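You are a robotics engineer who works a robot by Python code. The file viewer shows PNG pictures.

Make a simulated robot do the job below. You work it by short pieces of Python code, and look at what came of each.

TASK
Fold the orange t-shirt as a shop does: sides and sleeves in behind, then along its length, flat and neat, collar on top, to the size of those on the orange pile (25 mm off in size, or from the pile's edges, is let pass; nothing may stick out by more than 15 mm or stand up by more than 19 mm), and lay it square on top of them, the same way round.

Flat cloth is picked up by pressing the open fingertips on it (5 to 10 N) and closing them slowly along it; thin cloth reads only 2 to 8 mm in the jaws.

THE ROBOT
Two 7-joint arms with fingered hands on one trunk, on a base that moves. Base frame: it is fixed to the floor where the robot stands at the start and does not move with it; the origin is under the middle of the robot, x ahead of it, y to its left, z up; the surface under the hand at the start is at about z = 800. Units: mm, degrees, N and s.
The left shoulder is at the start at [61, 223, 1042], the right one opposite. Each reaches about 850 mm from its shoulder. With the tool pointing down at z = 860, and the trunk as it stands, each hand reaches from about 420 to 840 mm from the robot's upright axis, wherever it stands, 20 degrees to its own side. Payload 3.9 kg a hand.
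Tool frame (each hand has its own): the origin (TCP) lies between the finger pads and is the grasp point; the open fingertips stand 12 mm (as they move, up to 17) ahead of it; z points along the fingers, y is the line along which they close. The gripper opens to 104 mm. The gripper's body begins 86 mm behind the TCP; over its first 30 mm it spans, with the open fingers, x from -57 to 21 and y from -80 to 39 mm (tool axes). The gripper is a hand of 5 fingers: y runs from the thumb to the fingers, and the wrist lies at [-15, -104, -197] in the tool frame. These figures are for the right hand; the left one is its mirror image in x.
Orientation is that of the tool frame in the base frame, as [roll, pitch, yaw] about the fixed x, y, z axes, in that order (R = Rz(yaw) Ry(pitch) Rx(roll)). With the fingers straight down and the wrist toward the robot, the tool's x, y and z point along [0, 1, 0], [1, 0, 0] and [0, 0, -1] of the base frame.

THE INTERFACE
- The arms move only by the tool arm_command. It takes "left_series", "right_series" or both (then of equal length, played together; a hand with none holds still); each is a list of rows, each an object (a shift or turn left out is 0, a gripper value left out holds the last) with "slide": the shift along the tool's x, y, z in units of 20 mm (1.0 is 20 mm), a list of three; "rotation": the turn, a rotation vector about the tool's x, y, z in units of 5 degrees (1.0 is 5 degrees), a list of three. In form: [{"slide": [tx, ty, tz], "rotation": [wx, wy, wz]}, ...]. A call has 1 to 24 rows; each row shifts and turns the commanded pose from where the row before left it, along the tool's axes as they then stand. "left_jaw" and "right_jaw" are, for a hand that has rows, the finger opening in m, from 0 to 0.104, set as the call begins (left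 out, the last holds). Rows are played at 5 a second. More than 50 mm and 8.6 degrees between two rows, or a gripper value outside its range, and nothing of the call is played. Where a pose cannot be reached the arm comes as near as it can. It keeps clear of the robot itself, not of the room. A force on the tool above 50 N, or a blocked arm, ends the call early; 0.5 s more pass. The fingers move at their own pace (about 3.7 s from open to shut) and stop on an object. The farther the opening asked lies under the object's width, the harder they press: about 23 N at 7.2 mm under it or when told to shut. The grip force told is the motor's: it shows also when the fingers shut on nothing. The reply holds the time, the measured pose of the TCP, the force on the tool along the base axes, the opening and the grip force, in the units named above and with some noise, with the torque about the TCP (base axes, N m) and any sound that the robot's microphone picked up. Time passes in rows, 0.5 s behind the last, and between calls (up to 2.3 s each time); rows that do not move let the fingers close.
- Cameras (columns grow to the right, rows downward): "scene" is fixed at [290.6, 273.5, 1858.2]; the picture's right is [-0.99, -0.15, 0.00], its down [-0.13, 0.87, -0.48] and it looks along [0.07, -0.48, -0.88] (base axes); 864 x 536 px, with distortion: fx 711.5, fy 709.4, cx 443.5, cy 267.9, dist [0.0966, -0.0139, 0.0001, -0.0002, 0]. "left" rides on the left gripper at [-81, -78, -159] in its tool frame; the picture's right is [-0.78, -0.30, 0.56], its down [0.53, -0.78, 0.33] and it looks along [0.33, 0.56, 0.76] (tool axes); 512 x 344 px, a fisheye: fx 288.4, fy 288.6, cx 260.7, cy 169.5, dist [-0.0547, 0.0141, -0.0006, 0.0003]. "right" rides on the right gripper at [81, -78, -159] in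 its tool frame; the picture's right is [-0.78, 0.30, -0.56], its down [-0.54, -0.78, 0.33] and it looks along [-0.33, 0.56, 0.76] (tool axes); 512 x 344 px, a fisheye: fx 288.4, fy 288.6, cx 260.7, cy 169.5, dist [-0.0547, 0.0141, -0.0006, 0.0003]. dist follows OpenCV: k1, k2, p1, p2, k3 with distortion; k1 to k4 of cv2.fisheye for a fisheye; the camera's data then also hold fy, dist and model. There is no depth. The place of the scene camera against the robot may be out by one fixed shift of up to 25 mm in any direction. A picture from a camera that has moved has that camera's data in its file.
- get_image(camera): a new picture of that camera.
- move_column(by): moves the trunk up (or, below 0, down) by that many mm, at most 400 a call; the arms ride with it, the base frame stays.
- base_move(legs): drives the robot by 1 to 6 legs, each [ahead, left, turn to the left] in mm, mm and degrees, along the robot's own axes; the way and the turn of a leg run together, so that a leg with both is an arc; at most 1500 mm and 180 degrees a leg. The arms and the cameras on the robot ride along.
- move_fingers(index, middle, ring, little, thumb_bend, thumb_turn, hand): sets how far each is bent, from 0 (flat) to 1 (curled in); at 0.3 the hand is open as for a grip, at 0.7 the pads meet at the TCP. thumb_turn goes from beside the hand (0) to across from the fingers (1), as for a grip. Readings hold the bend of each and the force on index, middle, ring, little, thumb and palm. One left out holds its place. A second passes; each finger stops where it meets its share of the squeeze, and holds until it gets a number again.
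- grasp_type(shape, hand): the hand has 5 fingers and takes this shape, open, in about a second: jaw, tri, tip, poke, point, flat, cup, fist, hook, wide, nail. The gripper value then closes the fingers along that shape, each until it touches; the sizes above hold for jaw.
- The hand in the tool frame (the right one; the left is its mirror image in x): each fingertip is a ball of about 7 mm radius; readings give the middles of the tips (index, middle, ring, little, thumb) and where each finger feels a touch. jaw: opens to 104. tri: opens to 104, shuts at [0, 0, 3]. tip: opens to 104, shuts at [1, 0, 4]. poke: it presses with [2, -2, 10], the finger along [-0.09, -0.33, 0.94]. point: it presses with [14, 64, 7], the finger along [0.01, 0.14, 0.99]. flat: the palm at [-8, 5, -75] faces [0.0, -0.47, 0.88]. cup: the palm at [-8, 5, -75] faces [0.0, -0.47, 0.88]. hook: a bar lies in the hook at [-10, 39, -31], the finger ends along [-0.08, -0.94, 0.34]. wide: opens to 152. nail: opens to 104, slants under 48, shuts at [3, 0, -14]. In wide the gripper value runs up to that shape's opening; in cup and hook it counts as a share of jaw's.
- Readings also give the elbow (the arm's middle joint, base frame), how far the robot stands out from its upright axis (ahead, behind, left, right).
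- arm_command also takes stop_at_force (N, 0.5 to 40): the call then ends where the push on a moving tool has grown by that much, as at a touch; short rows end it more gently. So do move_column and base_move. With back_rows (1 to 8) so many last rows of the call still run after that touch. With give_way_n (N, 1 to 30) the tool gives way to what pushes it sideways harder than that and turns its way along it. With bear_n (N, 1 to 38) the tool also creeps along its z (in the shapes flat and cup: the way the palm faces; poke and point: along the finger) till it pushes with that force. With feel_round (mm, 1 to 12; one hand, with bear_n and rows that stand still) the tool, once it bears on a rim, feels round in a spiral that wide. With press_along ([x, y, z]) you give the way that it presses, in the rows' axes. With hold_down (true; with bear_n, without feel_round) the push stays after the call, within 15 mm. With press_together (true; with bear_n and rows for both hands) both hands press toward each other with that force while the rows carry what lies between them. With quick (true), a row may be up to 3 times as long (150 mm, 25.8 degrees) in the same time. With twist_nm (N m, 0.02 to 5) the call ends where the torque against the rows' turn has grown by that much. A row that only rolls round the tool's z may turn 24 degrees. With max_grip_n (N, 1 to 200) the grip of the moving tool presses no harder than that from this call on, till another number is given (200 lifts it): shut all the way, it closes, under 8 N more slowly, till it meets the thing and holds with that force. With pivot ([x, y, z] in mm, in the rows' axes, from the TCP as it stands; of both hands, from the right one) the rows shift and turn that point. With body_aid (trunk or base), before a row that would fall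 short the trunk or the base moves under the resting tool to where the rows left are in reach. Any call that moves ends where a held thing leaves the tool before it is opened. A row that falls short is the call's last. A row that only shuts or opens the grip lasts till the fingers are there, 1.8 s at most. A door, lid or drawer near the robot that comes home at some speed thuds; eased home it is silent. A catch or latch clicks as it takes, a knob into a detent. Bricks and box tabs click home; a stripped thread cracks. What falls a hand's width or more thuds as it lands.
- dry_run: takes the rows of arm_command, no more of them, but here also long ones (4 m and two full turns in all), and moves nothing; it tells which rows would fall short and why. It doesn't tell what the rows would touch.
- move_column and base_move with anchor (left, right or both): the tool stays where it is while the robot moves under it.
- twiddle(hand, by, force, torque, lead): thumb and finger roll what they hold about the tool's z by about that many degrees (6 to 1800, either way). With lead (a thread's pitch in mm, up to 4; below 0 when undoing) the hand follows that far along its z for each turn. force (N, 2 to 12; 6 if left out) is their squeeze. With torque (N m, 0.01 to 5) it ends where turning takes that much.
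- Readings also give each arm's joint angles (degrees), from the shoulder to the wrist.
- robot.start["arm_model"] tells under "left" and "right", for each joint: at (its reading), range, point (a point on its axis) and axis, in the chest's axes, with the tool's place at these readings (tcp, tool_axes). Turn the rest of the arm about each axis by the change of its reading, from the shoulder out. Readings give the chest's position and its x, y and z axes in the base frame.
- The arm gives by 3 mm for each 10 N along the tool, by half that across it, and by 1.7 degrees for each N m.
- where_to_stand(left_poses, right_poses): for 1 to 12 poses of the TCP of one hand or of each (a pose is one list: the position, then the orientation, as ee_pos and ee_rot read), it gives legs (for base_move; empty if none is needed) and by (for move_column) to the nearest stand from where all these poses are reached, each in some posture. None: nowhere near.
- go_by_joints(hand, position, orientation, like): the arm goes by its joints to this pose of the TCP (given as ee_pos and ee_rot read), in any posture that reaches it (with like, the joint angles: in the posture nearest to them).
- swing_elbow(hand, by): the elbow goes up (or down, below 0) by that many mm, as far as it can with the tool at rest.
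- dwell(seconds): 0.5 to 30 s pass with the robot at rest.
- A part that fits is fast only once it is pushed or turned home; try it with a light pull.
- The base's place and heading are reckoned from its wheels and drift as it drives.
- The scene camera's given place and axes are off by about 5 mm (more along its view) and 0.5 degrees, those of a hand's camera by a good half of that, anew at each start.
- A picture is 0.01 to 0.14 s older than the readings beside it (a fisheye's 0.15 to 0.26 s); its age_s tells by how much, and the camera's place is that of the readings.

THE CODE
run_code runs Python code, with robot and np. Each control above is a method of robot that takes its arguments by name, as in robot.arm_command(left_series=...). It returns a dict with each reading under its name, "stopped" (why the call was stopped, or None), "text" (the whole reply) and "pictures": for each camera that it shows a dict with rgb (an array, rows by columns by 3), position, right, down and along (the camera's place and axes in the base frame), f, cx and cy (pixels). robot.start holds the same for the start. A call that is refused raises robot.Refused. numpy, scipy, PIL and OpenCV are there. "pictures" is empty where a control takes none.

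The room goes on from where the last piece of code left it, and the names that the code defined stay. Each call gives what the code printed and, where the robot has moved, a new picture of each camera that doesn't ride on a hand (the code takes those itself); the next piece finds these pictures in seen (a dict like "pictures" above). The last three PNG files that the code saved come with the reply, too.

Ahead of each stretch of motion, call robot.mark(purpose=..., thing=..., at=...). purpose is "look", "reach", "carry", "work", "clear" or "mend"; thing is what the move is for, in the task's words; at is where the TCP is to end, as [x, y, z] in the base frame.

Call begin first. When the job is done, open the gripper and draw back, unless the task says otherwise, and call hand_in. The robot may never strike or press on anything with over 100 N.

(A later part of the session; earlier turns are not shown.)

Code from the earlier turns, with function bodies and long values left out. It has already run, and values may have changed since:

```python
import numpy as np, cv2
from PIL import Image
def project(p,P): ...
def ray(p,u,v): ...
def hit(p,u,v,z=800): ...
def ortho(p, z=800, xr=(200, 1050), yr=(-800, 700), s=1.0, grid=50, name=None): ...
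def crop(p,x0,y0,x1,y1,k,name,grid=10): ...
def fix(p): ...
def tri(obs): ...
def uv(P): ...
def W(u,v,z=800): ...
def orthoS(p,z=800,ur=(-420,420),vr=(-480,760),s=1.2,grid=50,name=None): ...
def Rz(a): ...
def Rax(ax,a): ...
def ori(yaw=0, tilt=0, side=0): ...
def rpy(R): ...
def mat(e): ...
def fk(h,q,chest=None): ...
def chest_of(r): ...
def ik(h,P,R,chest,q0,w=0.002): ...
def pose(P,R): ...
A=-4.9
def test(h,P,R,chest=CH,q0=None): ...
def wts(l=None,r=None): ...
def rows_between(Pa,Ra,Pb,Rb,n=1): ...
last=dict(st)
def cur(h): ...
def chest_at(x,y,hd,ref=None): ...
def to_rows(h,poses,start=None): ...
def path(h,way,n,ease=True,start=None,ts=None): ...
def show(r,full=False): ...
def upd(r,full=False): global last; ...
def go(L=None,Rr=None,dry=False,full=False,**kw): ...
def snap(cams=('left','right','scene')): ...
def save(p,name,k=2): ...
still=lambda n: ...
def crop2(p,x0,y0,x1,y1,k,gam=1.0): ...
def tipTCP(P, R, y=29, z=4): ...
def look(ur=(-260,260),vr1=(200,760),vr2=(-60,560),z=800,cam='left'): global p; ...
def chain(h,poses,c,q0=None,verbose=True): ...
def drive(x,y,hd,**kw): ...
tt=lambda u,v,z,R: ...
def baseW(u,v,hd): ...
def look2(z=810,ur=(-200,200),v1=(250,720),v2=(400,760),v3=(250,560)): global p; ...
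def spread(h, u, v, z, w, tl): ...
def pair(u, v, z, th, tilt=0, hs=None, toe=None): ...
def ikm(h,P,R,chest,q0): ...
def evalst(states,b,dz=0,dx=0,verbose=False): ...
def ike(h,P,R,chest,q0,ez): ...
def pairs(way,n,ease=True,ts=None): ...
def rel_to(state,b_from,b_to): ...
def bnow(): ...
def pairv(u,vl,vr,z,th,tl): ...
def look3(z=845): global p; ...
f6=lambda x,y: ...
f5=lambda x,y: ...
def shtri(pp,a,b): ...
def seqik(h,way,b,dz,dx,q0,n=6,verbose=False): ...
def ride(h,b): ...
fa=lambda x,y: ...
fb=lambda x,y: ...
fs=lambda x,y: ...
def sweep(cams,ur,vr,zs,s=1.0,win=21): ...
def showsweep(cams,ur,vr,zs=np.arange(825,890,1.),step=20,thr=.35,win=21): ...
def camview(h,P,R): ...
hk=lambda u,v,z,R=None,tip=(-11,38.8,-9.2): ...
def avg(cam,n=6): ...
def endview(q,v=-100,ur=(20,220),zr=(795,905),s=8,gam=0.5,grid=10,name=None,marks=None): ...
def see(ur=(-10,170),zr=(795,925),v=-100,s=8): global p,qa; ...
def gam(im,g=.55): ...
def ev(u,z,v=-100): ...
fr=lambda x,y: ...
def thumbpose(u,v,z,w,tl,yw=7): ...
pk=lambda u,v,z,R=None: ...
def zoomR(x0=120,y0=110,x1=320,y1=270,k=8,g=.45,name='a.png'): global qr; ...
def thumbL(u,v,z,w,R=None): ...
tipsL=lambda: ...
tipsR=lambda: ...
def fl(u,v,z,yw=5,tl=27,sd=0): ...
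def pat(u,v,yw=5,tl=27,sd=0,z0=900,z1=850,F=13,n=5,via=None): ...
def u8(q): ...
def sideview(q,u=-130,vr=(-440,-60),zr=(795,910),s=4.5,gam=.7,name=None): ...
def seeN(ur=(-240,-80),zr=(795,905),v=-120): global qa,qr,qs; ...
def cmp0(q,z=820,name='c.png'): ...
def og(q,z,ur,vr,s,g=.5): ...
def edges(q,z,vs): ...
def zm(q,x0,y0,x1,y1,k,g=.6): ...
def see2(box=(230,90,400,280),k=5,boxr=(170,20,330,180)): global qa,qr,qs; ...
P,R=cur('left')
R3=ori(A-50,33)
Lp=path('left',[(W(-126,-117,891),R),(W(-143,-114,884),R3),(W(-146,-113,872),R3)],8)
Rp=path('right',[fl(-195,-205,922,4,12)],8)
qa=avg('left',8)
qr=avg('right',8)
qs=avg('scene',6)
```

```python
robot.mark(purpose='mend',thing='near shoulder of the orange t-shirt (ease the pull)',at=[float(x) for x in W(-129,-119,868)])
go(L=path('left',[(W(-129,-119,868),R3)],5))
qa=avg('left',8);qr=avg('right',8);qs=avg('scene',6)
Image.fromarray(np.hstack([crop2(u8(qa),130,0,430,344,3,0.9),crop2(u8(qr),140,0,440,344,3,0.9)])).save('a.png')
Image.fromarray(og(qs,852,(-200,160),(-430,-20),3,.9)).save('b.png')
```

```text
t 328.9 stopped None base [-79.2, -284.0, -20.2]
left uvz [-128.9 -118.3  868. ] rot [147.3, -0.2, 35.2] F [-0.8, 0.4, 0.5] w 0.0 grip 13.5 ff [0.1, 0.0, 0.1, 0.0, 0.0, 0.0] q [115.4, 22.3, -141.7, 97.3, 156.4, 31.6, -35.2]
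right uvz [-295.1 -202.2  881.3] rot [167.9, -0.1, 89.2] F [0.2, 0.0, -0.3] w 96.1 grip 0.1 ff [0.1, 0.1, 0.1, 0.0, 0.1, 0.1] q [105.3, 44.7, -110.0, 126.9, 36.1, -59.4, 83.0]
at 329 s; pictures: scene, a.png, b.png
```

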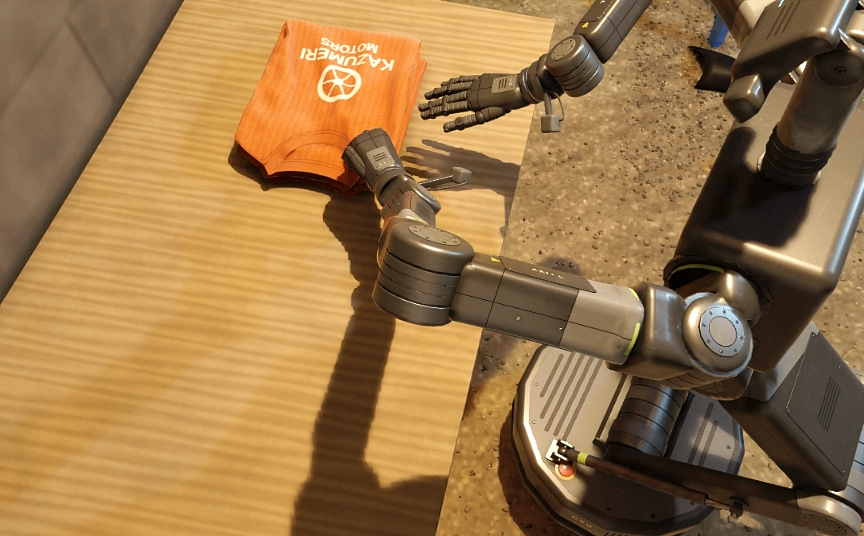

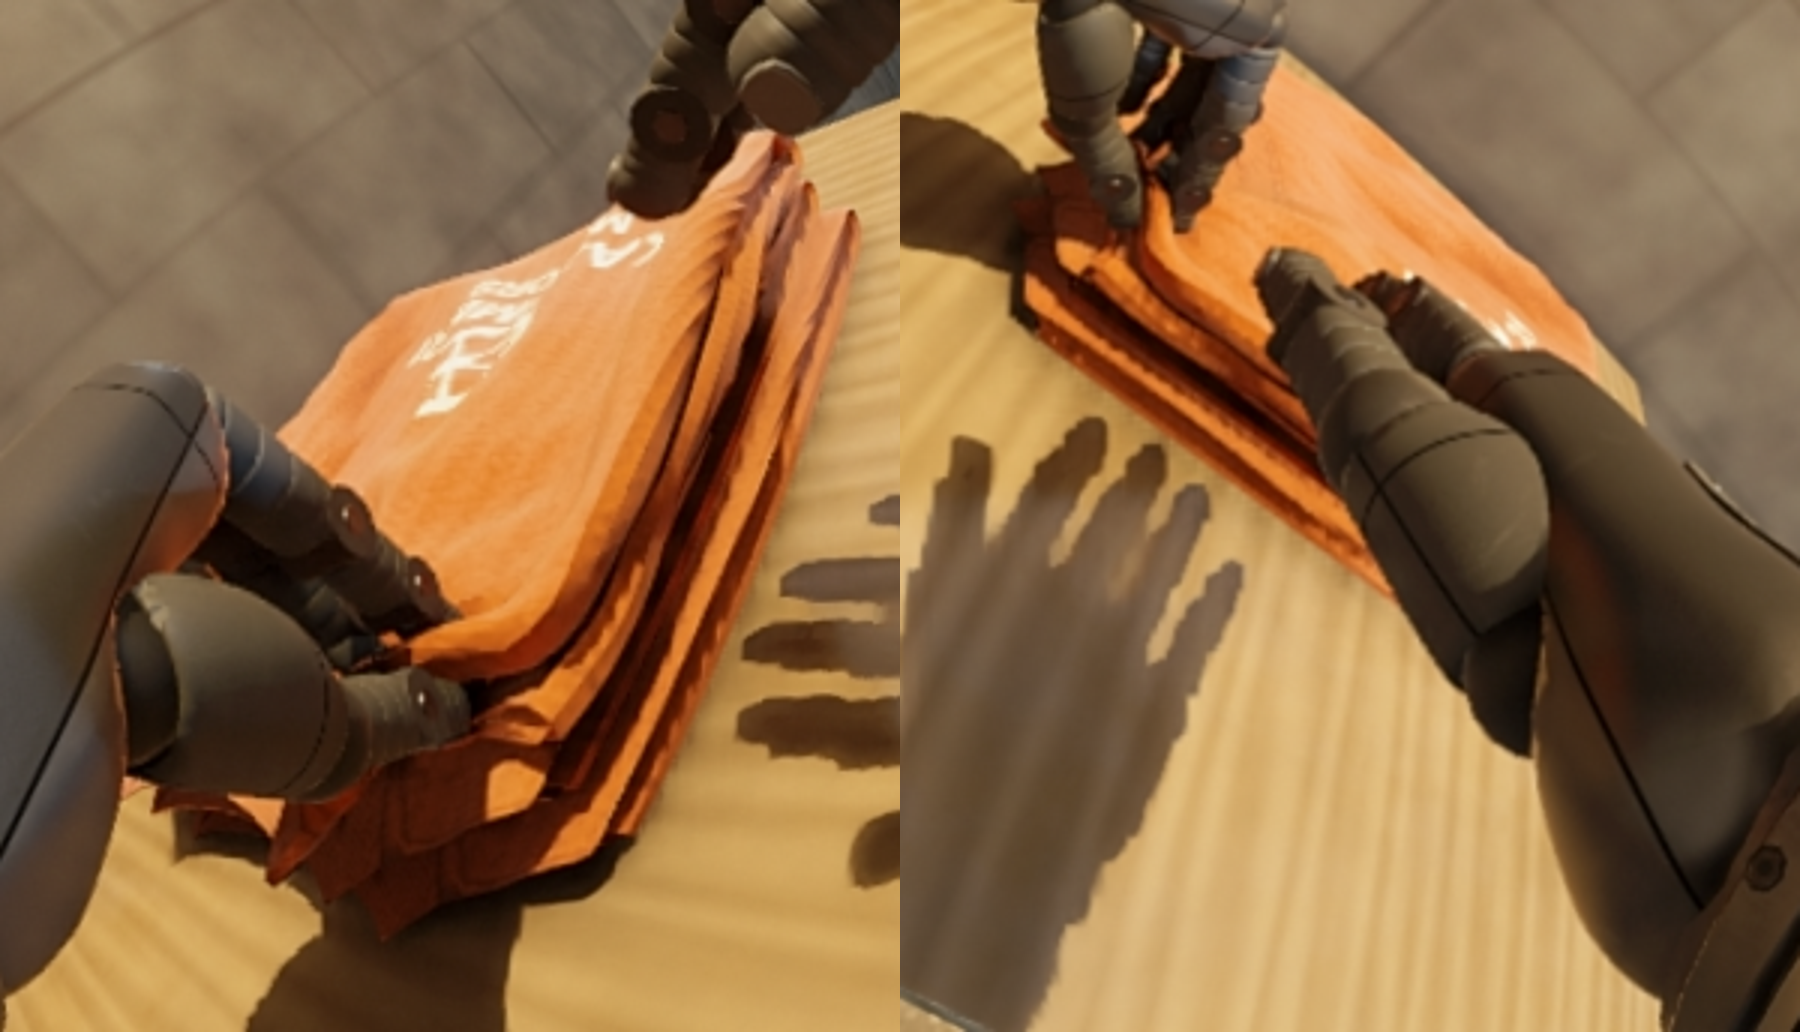

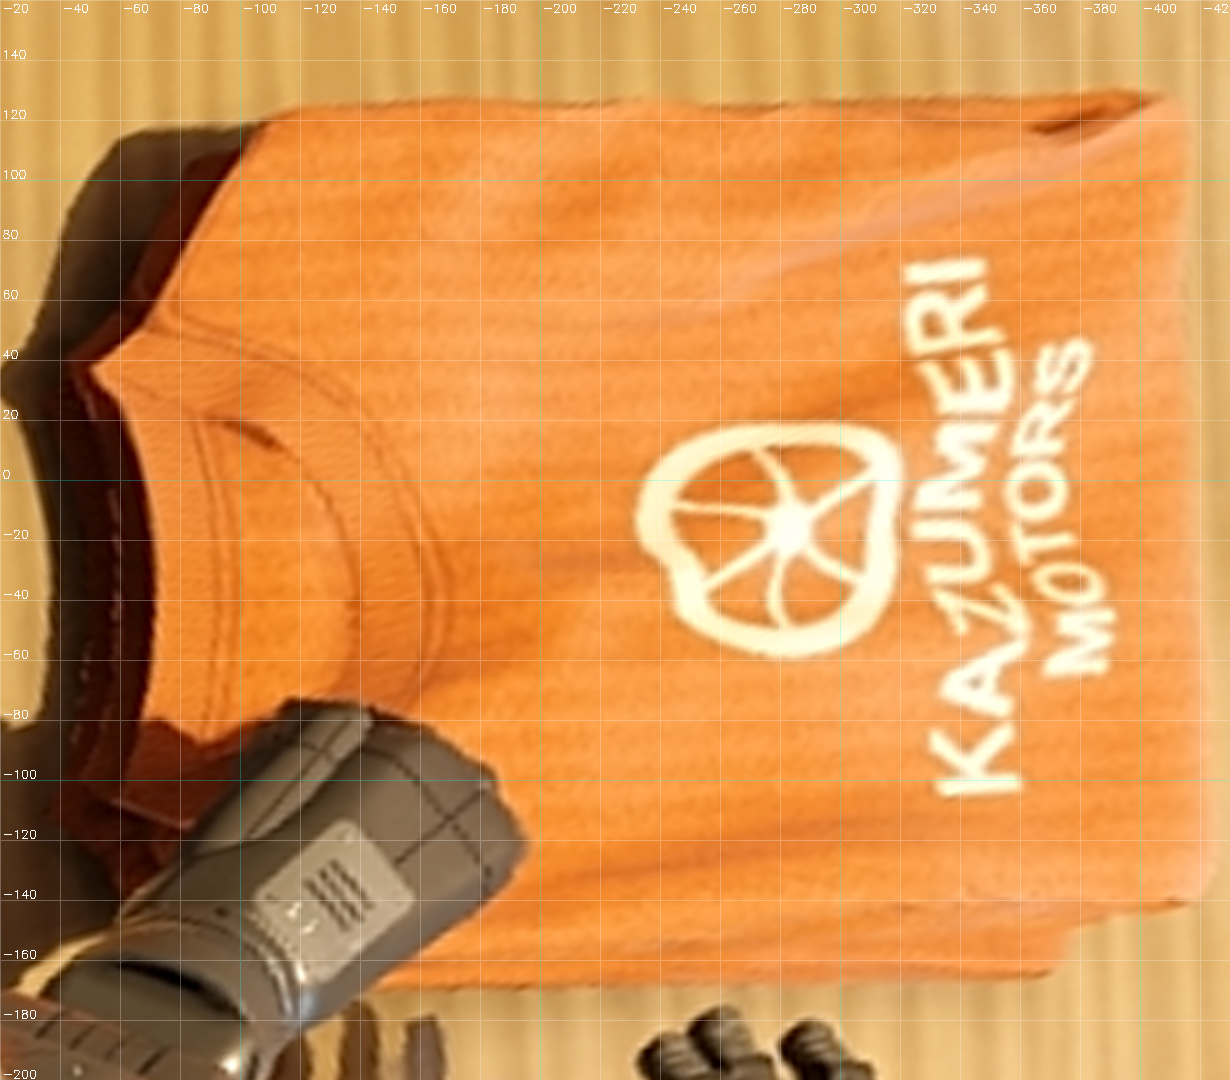

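```python
robot.mark(purpose='clear',thing='near shoulder of the orange t-shirt',at=[float(x) for x in W(-120,-50,915)])
go(L=path('left',[(W(-130,-117,870),R3)],5,ease=False),left_jaw=0.036)
way=[(W(-140,-98,882),R3),(W(-135,-60,905),R3),(W(-90,-10,915),ori(A-62,33))]
go(L=path('left',way,10),dry=True)
go(L=path('left',way,10))
qa=avg('left',8);qr=avg('right',8);qs=avg('scene',8)
Image.fromarray(np.hstack([crop2(u8(qa),130,0,430,344,3,0.9),crop2(u8(qr),140,0,440,344,3,0.9)])).save('a.png')
Image.fromarray(og(qs,852,(-200,160),(-430,-20),3,.9)).save('b.png')
```

```text
t 330.3 stopped None base [-79.2, -284.0, -20.2]
left uvz [-130.1 -117.7  869.6] rot [146.9, 0.1, 35.1] F [-0.8, -0.2, 0.6] w 35.0 grip 0.2 ff [0.0, 0.0, 0.0, 0.0, 0.0, 0.1] q [115.4, 22.7, -141.4, 97.8, 156.0, 32.0, -35.2]
right uvz [-295.1 -202.2  881.4] rot [167.9, -0.1, 89.2] F [0.0, 0.1, -0.6] w 96.1 grip 0.1 ff [0.0, 0.0, 0.1, 0.0, 0.0, 0.0] q [105.3, 44.7, -110.0, 126.9, 36.1, -59.4, 83.0]
every row is in reach
left fingertips at the last pose, as now bent (base frame): [[564.0, -384.0, 926.0], [579.0, -377.0, 926.0], [595.0, -369.0, 929.0], [606.0, -358.0, 940.0], [552.0, -341.0, 899.0]]
t 333.0 stopped None base [-79.2, -284.0, -20.2]
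left uvz [-89.8  -8.9 915.5] rot [146.8, 0.1, 23.4] F [-0.7, -0.1, 0.4] w 35.0 grip 0.0 ff [0.2, 0.1, 0.0, 0.1, 0.0, 0.0] q [91.2, 52.0, -95.9, 90.1, 123.5, -12.5, -38.6]
right uvz [-295.3 -201.7  881.2] rot [167.9, 0.0, 89.2] F [0.0, 0.0, -0.4] w 96.1 grip 0.0 ff [0.0, 0.0, 0.0, 0.0, 0.0, 0.0] q [105.3, 44.8, -110.0, 126.9, 36.1, -59.4, 83.1]
at 333 s; pictures: scene, a.png, b.png
```

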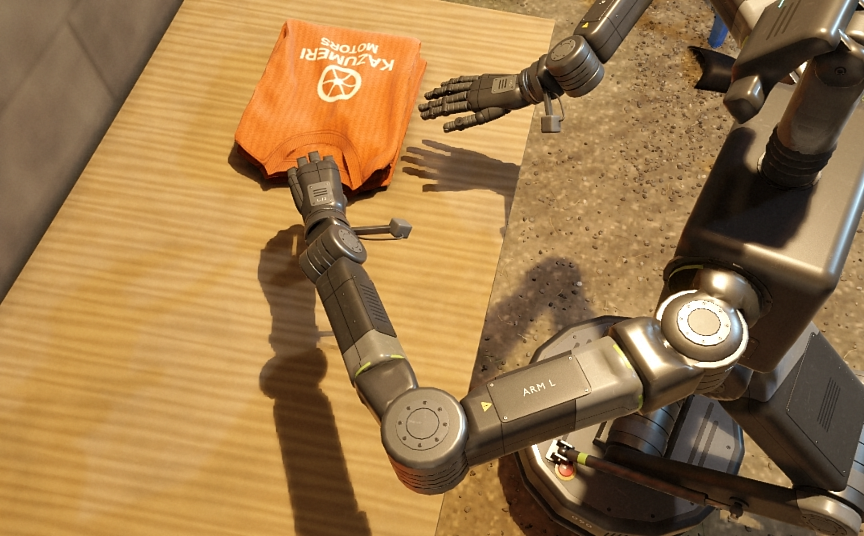

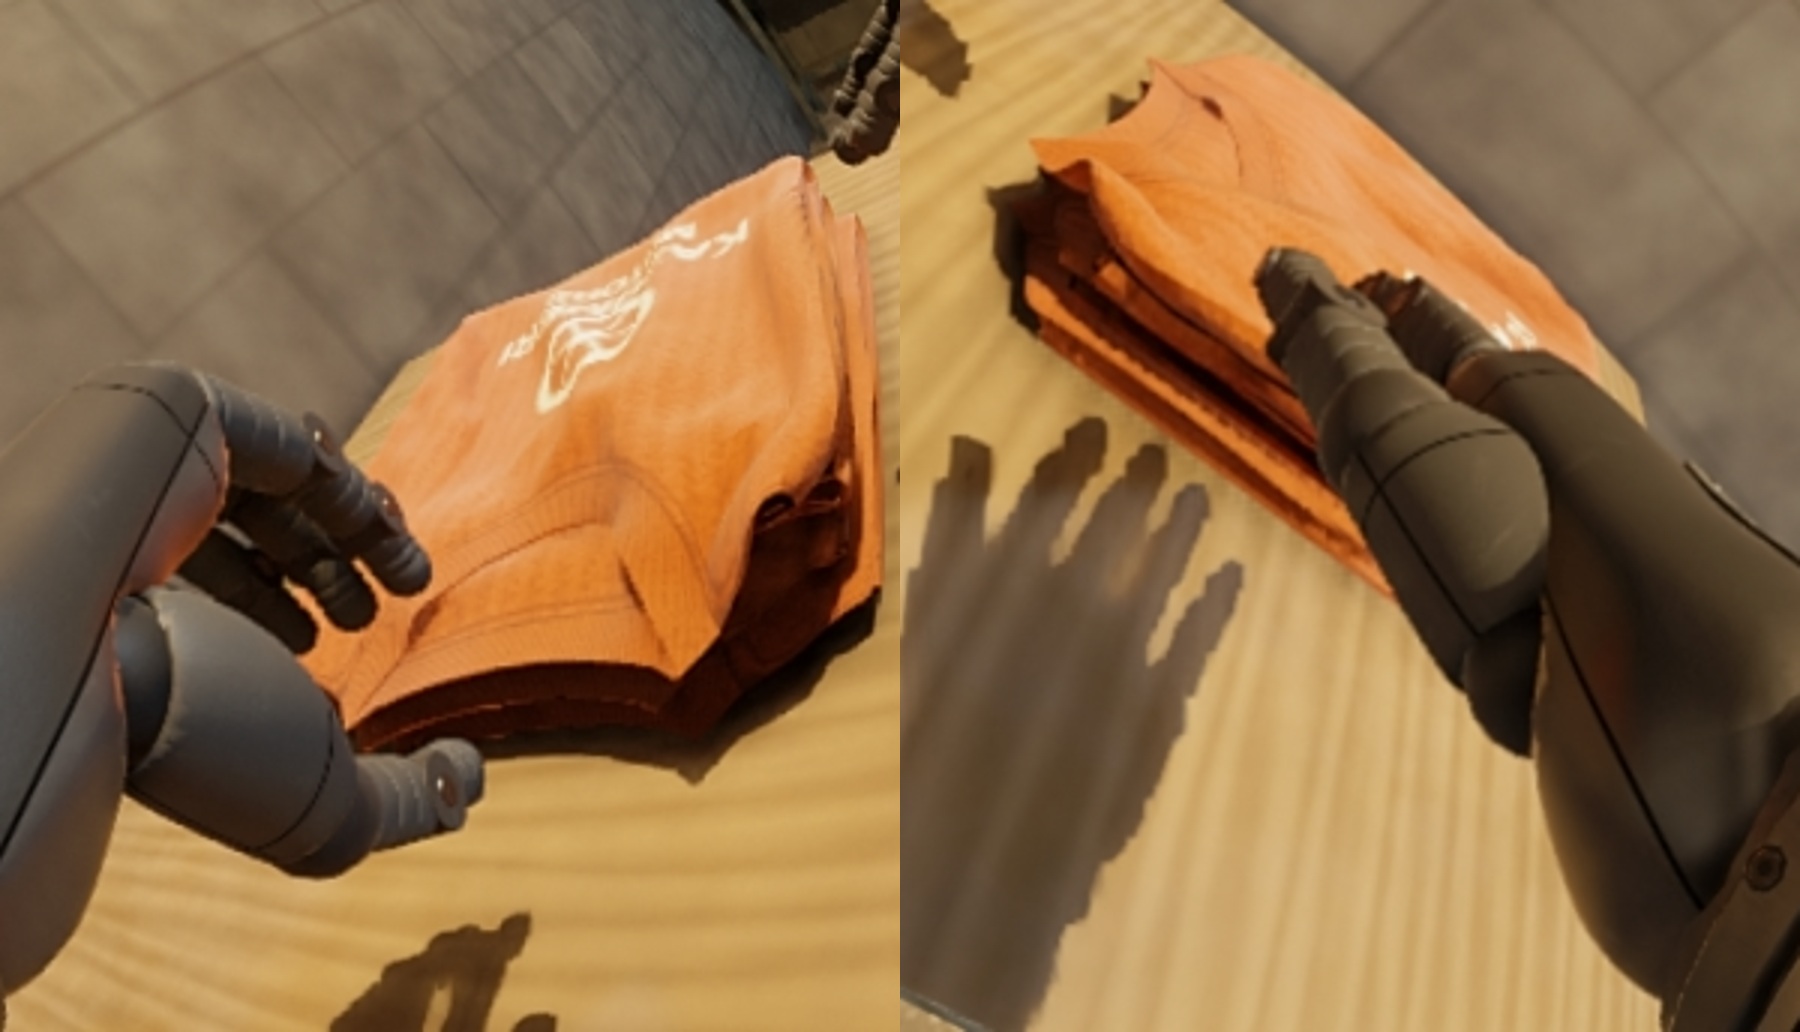

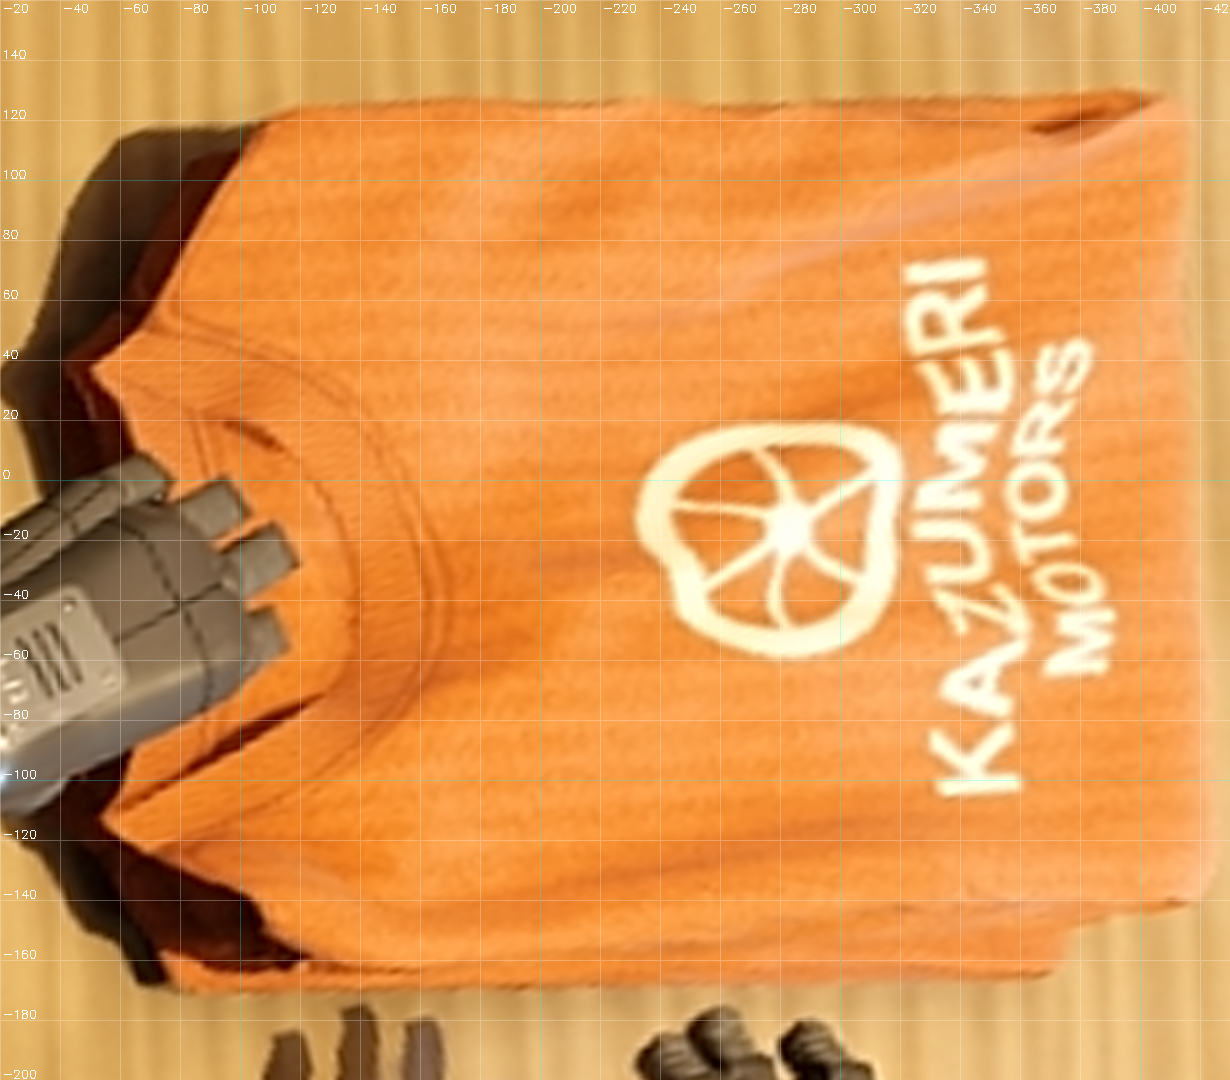

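```python
qL=last['left_joint angles'];qR=last['right_joint angles']
for b in [(-560,-20,-15),(-540,-20,-15),(-520,-20,-15),(-540,-40,-18),(-560,10,-15)]:
    wl=[ride('left',b),thumbL(92,-40,856,36,ori(A-98,38)),thumbL(88,-95,852,36,ori(A-98,38)),(W(108,-108,870),ori(A-98,38)),thumbL(110,-10,880,36,ori(A-90,38))]
    wr=[ride('right',b),fl(124,-370,900,4,29),fl(124,-370,853,4,29),fl(20,-280,900,5,28),fl(-20,-280,853,8,28),fl(-25,-150,900,15,28),fl(-25,-150,853,15,28)]
    print(b,seqik('left',wl,b,0,0,qL),seqik('right',wr,b,0,0,qR))
b=(-540,-20,-15)
wl=[ride('left',b),thumbL(92,-40,856,36,ori(A-98,38)),thumbL(88,-95,852,36,ori(A-98,38)),(W(108,-108,870),ori(A-98,38)),thumbL(110,-10,880,36,ori(A-90,38))]
wr=[ride('right',b),fl(124,-370,900,4,29),fl(124,-370,853,4,29),fl(20,-280,900,5,28),fl(-20,-280,853,8,28),fl(-25,-150,900,15,28),fl(-25,-150,853,15,28)]
seqik('left',wl,b,0,0,qL,verbose=True);seqik('right',wr,b,0,0,qR,verbose=True);print(uv(ride('left',b)[0]),uv(ride('right',b)[0]),tipsL())
```

```text
(-560, -20, -15) -5 19
(-540, -20, -15) 16 15
(-520, -20, -15) 20 12
(-540, -40, -18) 20 18
(-560, 10, -15) -8 19
left [ 89.5 -58.1 874.1] [ 74.  31. -66.  47. 144. -70. -89.] 0.0 20 [-142.  266.  996.]
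left [  85.5 -113.1  870.1] [ 75.  25. -67.  45. 143. -65. -88.] 0.0 21 [-136.  231.  994.]
left [ 108. -108.  870.] [ 78.  19. -68.  31. 144. -72. -93.] 0.0 16 [-129.  198. 1006.]
left [110.  -28.2 898.1] [ 74.  38. -66.  54. 144. -62. -84.] 0.0 20 [-150.  301. 1005.]
right [  39.9 -366.2  831.4] [  87.   48. -104.   93.    7.  -26.   87.] 0.0 43 [-397. -526. 1059.]
right [  39.9 -366.2  784.4] [ 79.  46. -99.  88.  -2. -24.  91.] 0.0 48 [-396. -519. 1023.]
right [ -65.3 -277.7  832.8] [  82.   53. -101.  121.    1.  -49.   88.] 0.0 23 [-427. -539. 1042.]
right [-105.3 -282.2  785.8] [  73.   58. -102.  122.  -12.  -44.   93.] 0.0 22 [-459. -546. 1020.]
right [-109.4 -162.6  832.8] [  79.   43. -103.  129.   -2.  -59.   87.] 0.0 15 [-378. -506. 1020.]
right [-109.4 -162.6  785.8] [  73.   41. -105.  124.  -11.  -56.   90.] 0.0 20 [-382. -500.  994.]
[104.2 -37.4 915.5] [-100.2 -231.2  881.2] [array([-84.7, -32.6, 926.4]), array([-69.9, -24.5, 925.7]), array([-55.1, -15.6, 929.2]), array([-45. ,  -2.3, 940.2]), array([-99.5,   8.7, 898.7])]
at 333 s; pictures: none, as the robot has not moved
```

```python
robot.mark(purpose='reach',thing='far shoulder of the orange t-shirt',at=[float(x) for x in thumbL(88,-95,852,36,ori(A-98,38))[0]])
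drive(*baseW(-535,-25,-17))
print(bnow(),tipsL(),tipsR())
RF=ori(A-98,38)
way=[thumbL(105,0,880,36,ori(A-85,37)),thumbL(95,-35,858,36,RF)]
go(L=path('left',way,9),dry=True)
```

```text
t 335.4 stopped None base [111.9, -337.6, -21.8]
left uvz [105.6 -64.1 915.8] rot [146.8, 0.1, 21.7] F [-0.7, 0.1, 0.8] w 35.0 grip 0.0 ff [0.0, 0.0, 0.0, 0.0, 0.0, 0.0] q [91.1, 52.2, -95.9, 90.2, 123.5, -12.5, -38.7]
right uvz [-105.5 -251.   881.4] rot [167.9, 0.0, 87.4] F [0.0, 0.4, -0.2] w 96.1 grip 0.1 ff [0.0, 0.0, 0.0, 0.1, 0.1, 0.0] q [105.3, 44.8, -110.0, 126.9, 36.0, -59.4, 83.1]
(np.float64(-538.9), np.float64(-25.2), -16.9) [array([109.9, -87.9, 926.7]), array([125. , -80.3, 926. ]), array([140. , -71.8, 929.5]), array([150.5, -58.8, 940.5]), array([ 96.4, -46.3, 899. ])] [array([ -17.5, -235.4,  926.2]), array([  -8.4, -257.1,  919. ]), array([ -14.4, -280.3,  925. ]), array([ -37.6, -302.9,  932.2]), array([ -63. , -209.5,  938.7])]
every row is in reach
left fingertips at the last pose, as now bent (base frame): [[728.0, -440.0, 888.0], [744.0, -444.0, 888.0], [761.0, -447.0, 891.0], [777.0, -443.0, 902.0], [743.0, -402.0, 857.0]]
at 335 s; pictures: scene
```

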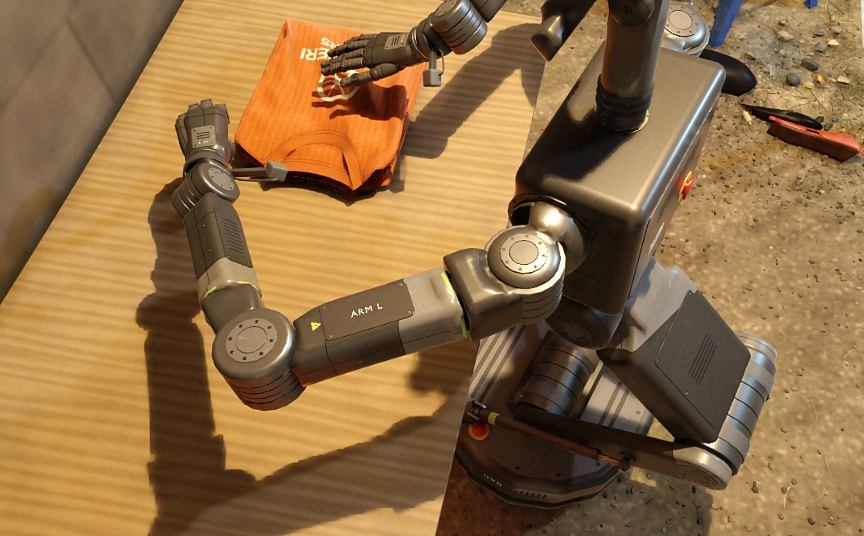

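```python
way=[thumbL(95,-42,876,36,ori(A-84,37)),thumbL(92,-48,856,36,RF)]
go(L=path('left',way,8))
print(tipsL())
qa=avg('left',8);qr=avg('right',8);qs=avg('scene',8)
Image.fromarray(np.hstack([zm(qa,180,110,400,330,4.5,.5),zm(qr,130,0,330,220,4.5,.6)])).save('a.png')
Image.fromarray(og(qs,852,(-200,160),(-430,-20),3,.9)).save('b.png')
```

```text
t 337.3 stopped None base [111.9, -337.6, -21.8]
left uvz [ 90.2 -66.6 874. ] rot [142.0, 0.2, -12.9] F [-0.1, -0.1, 0.6] w 35.0 grip 0.0 ff [0.0, 0.1, 0.0, 0.0, 0.0, 0.0] q [71.9, 35.5, -64.5, 53.0, 143.2, -67.1, -87.4]
right uvz [-105.  -251.4  881.1] rot [167.9, 0.0, 87.4] F [-0.1, 0.3, -0.1] w 96.1 grip 0.1 ff [0.0, 0.1, 0.0, 0.0, 0.1, 0.1] q [105.3, 44.8, -110.0, 127.0, 36.0, -59.4, 83.1]
[array([ 80.4, -87.7, 886.8]), array([ 97.2, -90.1, 886.1]), array([114.4, -91.3, 889.5]), array([130.6, -85.7, 899.8]), array([ 92.5, -48.2, 855.6])]
at 337 s; pictures: scene, a.png, b.png
```

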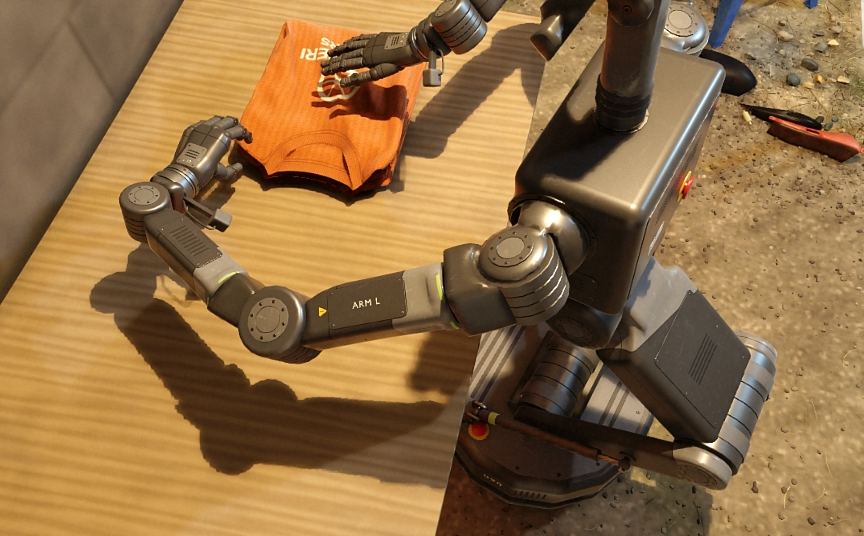

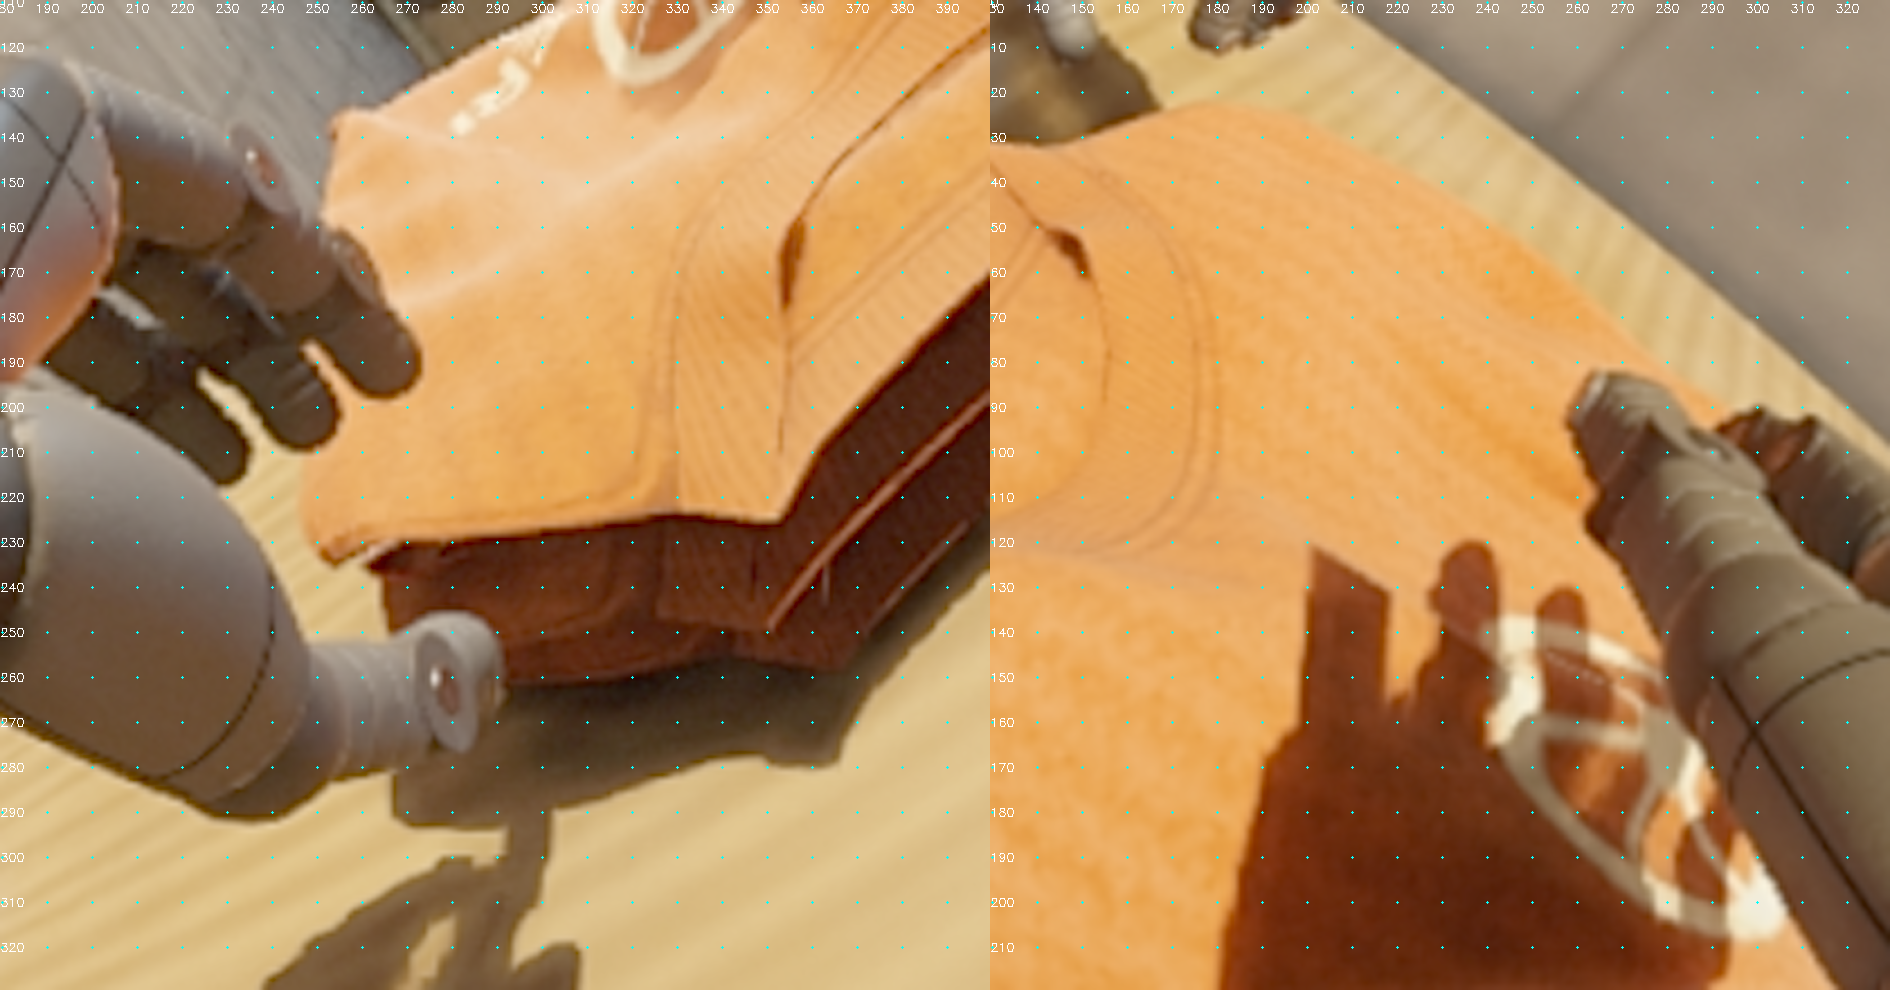

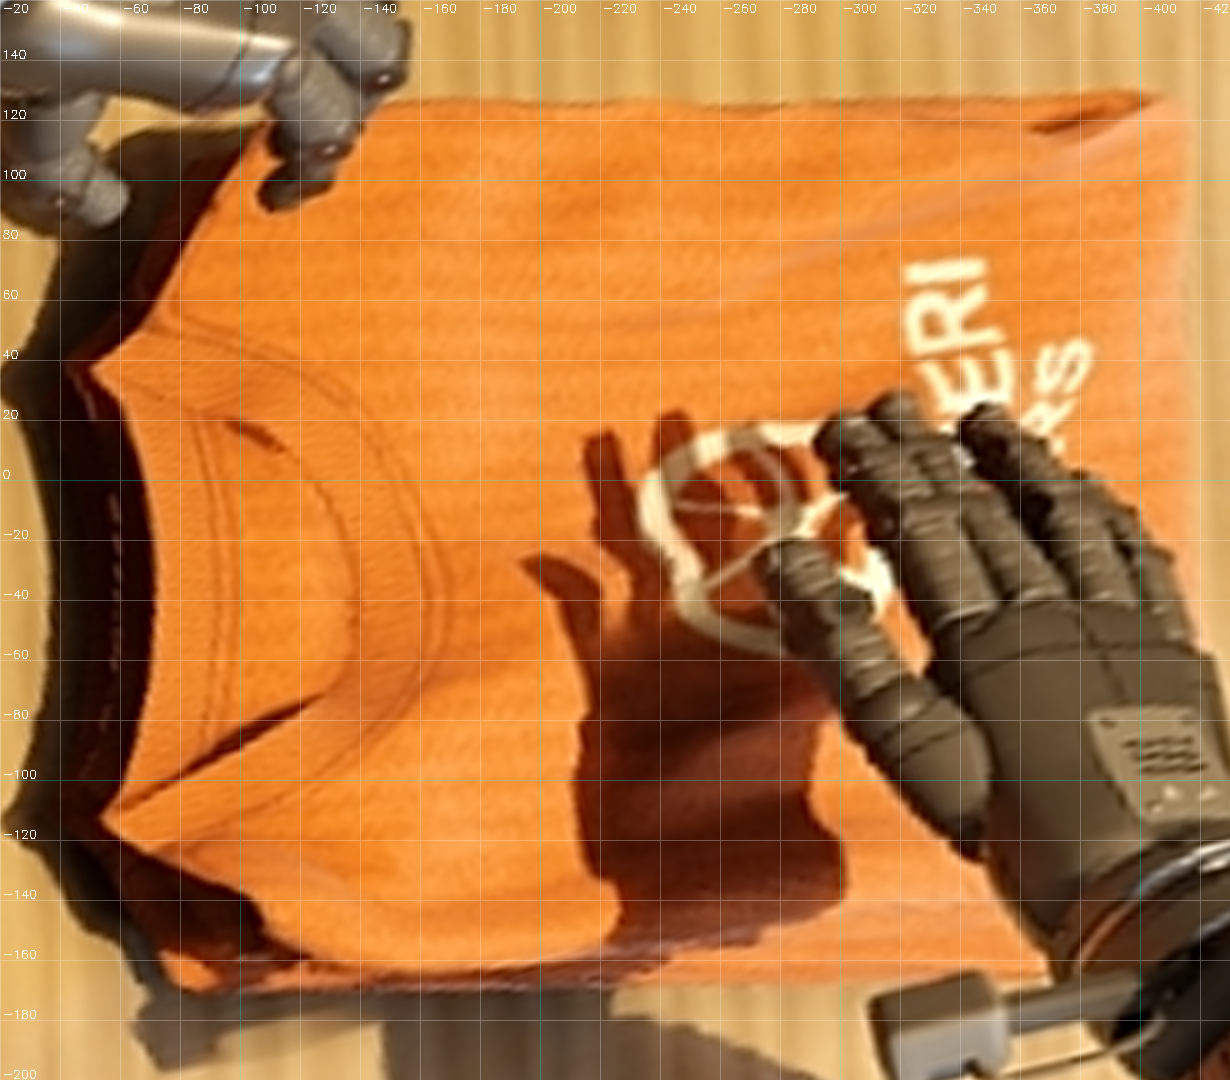

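```python
S=fix(qs)
for nm,a,w in [('neck',(352.5,225),(38,-50)),('junction',(329,223.5),(52,-68)),('corner',(254,234),(119,-108))]:
    c=project(S,W(w[0],w[1],852))[0];X,e=tri([(qa,*a),(S,*c)]);print(nm,uv(X),e)
for z in (848,854,860): print(z,[uv(hit(qa,x,y,z))[:2] for x,y in [(352.5,225),(329,223.5),(300,227),(280,229),(265,231),(254,234)]])
print('pile neck',uv(hit(qa,351,249,834)),uv(hit(qa,351,249,828)))
P,R=cur('left');T=P+R@np.array(last['left_fingertips'][4]);print(uv(T),uv(hit(S,*project(S,W(95,-54,852))[0],T[2])))
endview(qa,v=-88,name='a.png',zr=(810,900),ur=(20,150),s=10,gam=.5)
```

```text
neck [ 43.5 -57.6 840.1] [array([ 0.1, -0. ]), array([-0., -0.])]
junction [ 57.8 -75.8 840.5] [array([ 0.5, -0. ]), array([-0.2, -0.1])]
corner [ 118.3 -106.8  853.7] [array([ 0.3, -0.1]), array([-0.1, -0. ])]
848 [array([ 42.8, -46.5]), array([ 56.5, -64.2]), array([ 78.2, -83.3]), array([ 95.8, -99. ]), array([ 111.2, -111.6]), array([ 123.6, -119. ])]
854 [array([ 42.2, -37.9]), array([ 55.1, -54.6]), array([ 75.6, -72.6]), array([ 92.2, -87.5]), array([106.7, -99.3]), array([ 118.4, -106.3])]
860 [array([ 41.6, -29.4]), array([ 53.7, -45. ]), array([ 72.9, -61.9]), array([ 88.6, -75.9]), array([102.2, -87. ]), array([113.2, -93.6])]
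pile neck [ 52.5 -44.3 834. ] [ 53.5 -51.8 828. ]
[ 92.5 -48.2 855.6] [ 93.1 -51.6 855.6]
at 337 s; pictures: a.png
```

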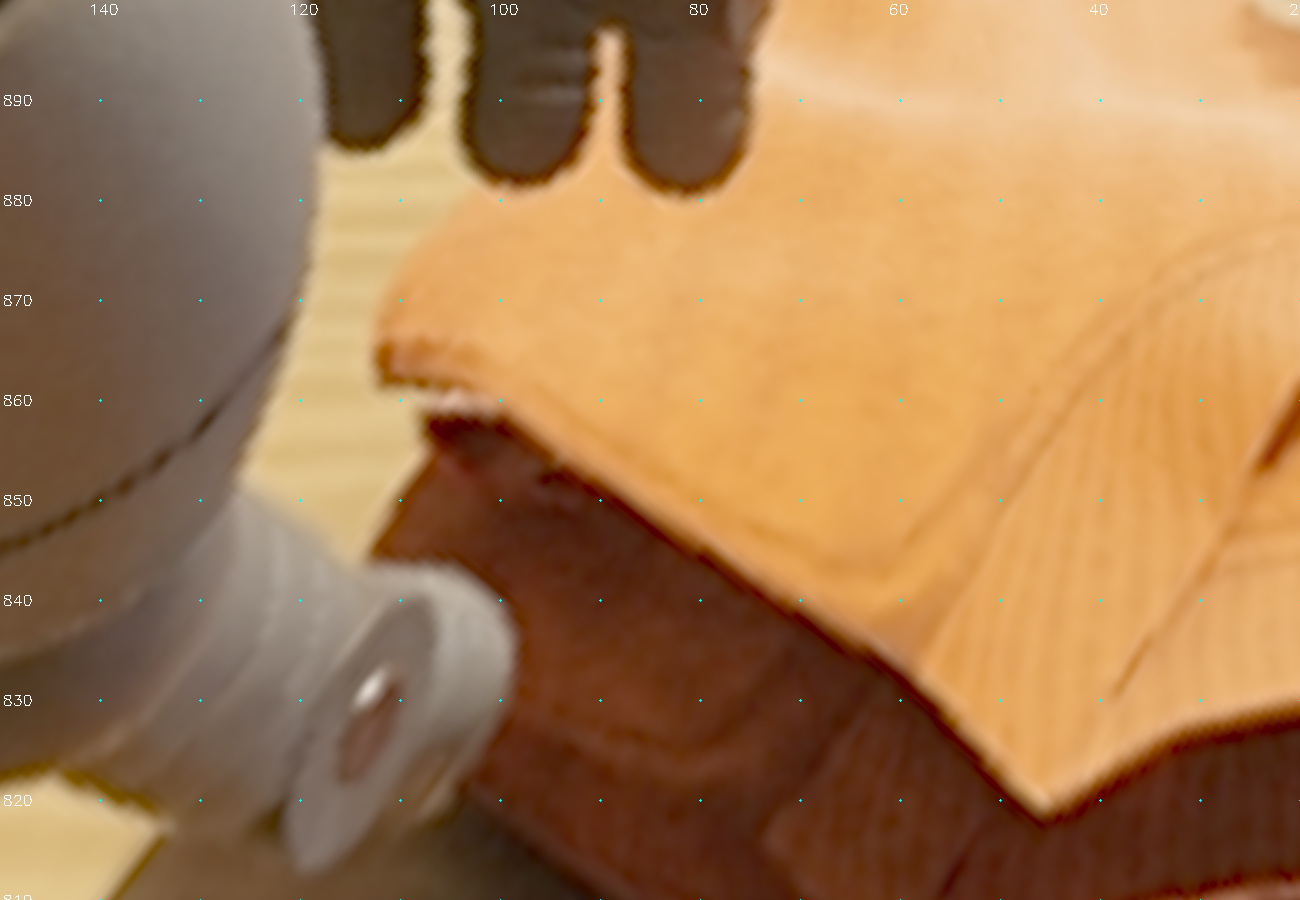

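```python
robot.mark(purpose='mend',thing='far shoulder of the orange t-shirt (draw the collar back to the middle)',at=[float(x) for x in W(104,-106,868)])
go(L=path('left',[thumbL(91,-70,849,36,RF),thumbL(89,-96,849,36,RF)],6))
print(tipsL())
qa=avg('left',8)
Image.fromarray(zm(qa,180,130,400,330,5,.5)).save('a.png')
```

```text
t 339.0 stopped None base [111.9, -337.6, -21.8]
left uvz [  86.6 -113.8  866.9] rot [142.3, -0.2, -12.8] F [-0.2, -0.4, 0.5] w 35.0 grip 0.0 ff [0.0, 0.1, 0.0, 0.1, 0.2, 0.0] q [71.9, 30.1, -64.4, 51.6, 140.5, -63.4, -86.4]
right uvz [-105.1 -251.5  881.1] rot [167.9, -0.1, 87.4] F [0.1, 0.2, -0.1] w 96.1 grip 0.0 ff [0.0, 0.0, 0.0, 0.1, 0.1, 0.0] q [105.3, 44.8, -110.0, 126.9, 36.0, -59.4, 83.1]
[array([  76.8, -135. ,  879.6]), array([  93.5, -137.3,  879. ]), array([ 110.7, -138.5,  882.5]), array([ 126.8, -132.9,  892.9]), array([ 89.1, -95.3, 848.5])]
at 339 s; pictures: scene, a.png
```

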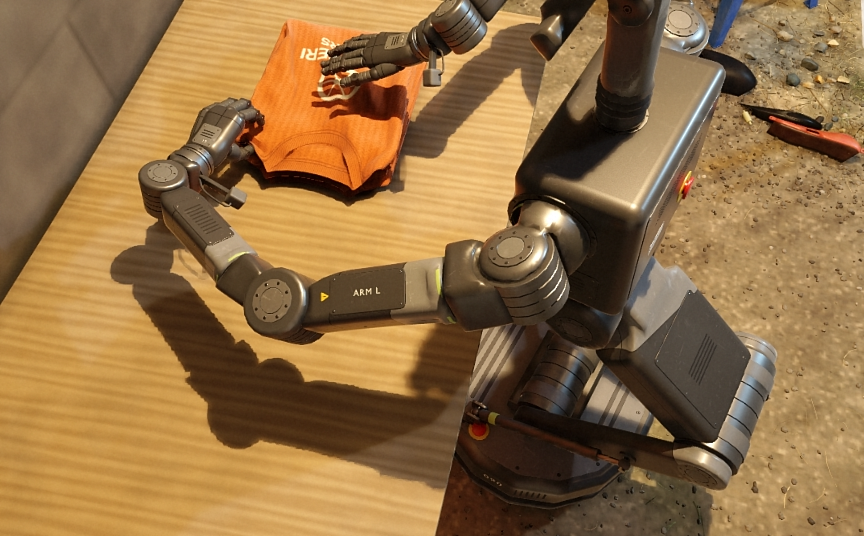

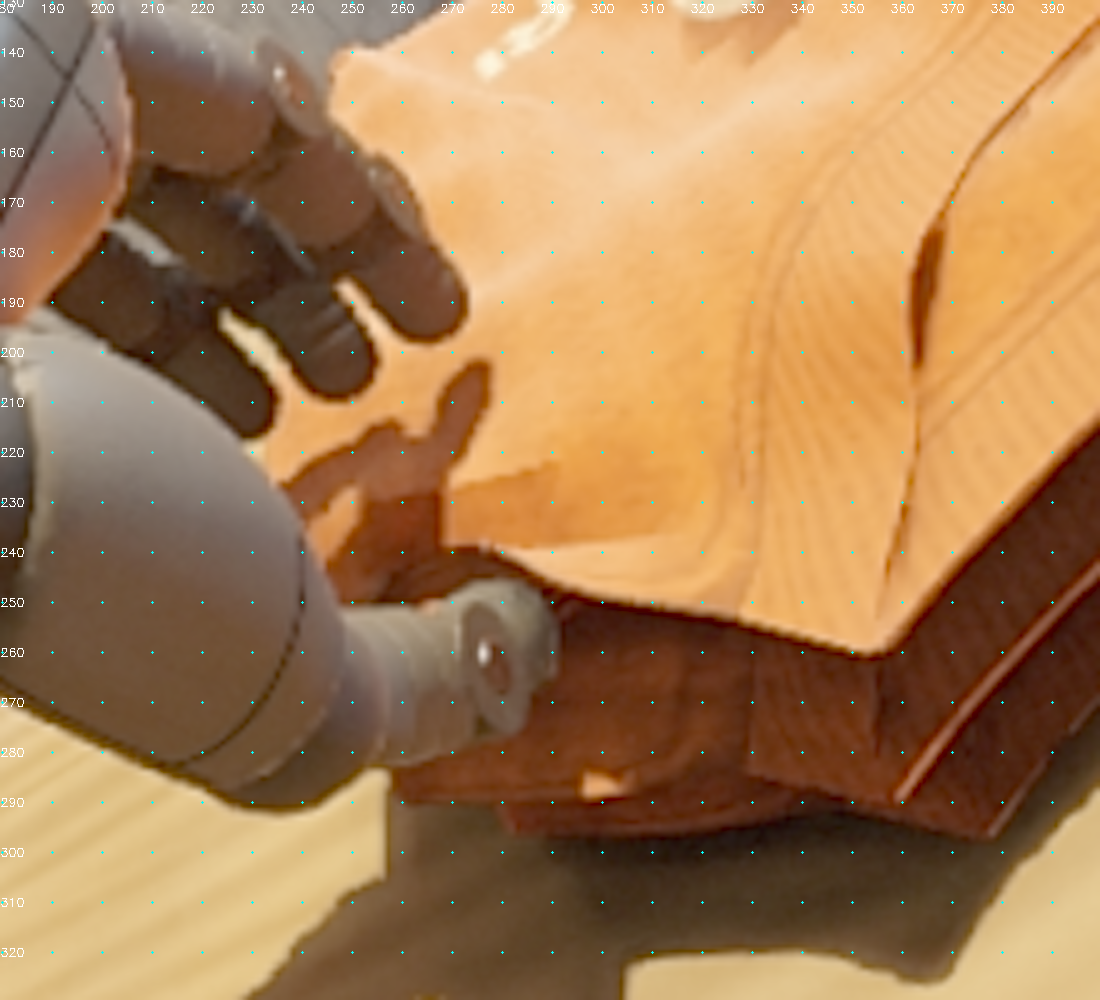

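```python
go(L=path('left',[(W(86,-110,867),RF)],8,ease=False),left_jaw=0.0,max_grip_n=14)
print(tipsL())
qa=avg('left',8);qs=avg('scene',8)
Image.fromarray(zm(qa,180,130,400,330,5,.5)).save('a.png')
Image.fromarray(og(qs,852,(-200,160),(-430,-20),3,.9)).save('b.png')
```

```text
t 341.1 stopped None base [111.9, -337.6, -21.8]
left uvz [  86.2 -110.3  867.5] rot [141.6, 0.2, -12.8] F [-0.5, -0.7, 0.9] w 0.0 grip 13.0 ff [0.1, 0.0, 0.0, 0.0, 0.0, 0.1] q [71.5, 30.3, -63.8, 51.5, 140.9, -64.0, -86.6]
right uvz [-105.1 -251.5  881.1] rot [167.9, -0.1, 87.4] F [0.0, 0.3, -0.1] w 96.1 grip 0.1 ff [0.1, 0.0, 0.0, 0.1, 0.0, 0.0] q [105.3, 44.8, -110.0, 126.9, 36.0, -59.4, 83.1]
[array([  78.5, -116.5,  867. ]), array([  97.3, -117.1,  864.6]), array([ 114.7, -114.1,  866.8]), array([ 129.7, -110.2,  878.9]), array([  87.6, -104. ,  856.6])]
at 342 s; pictures: scene, a.png, b.png
```

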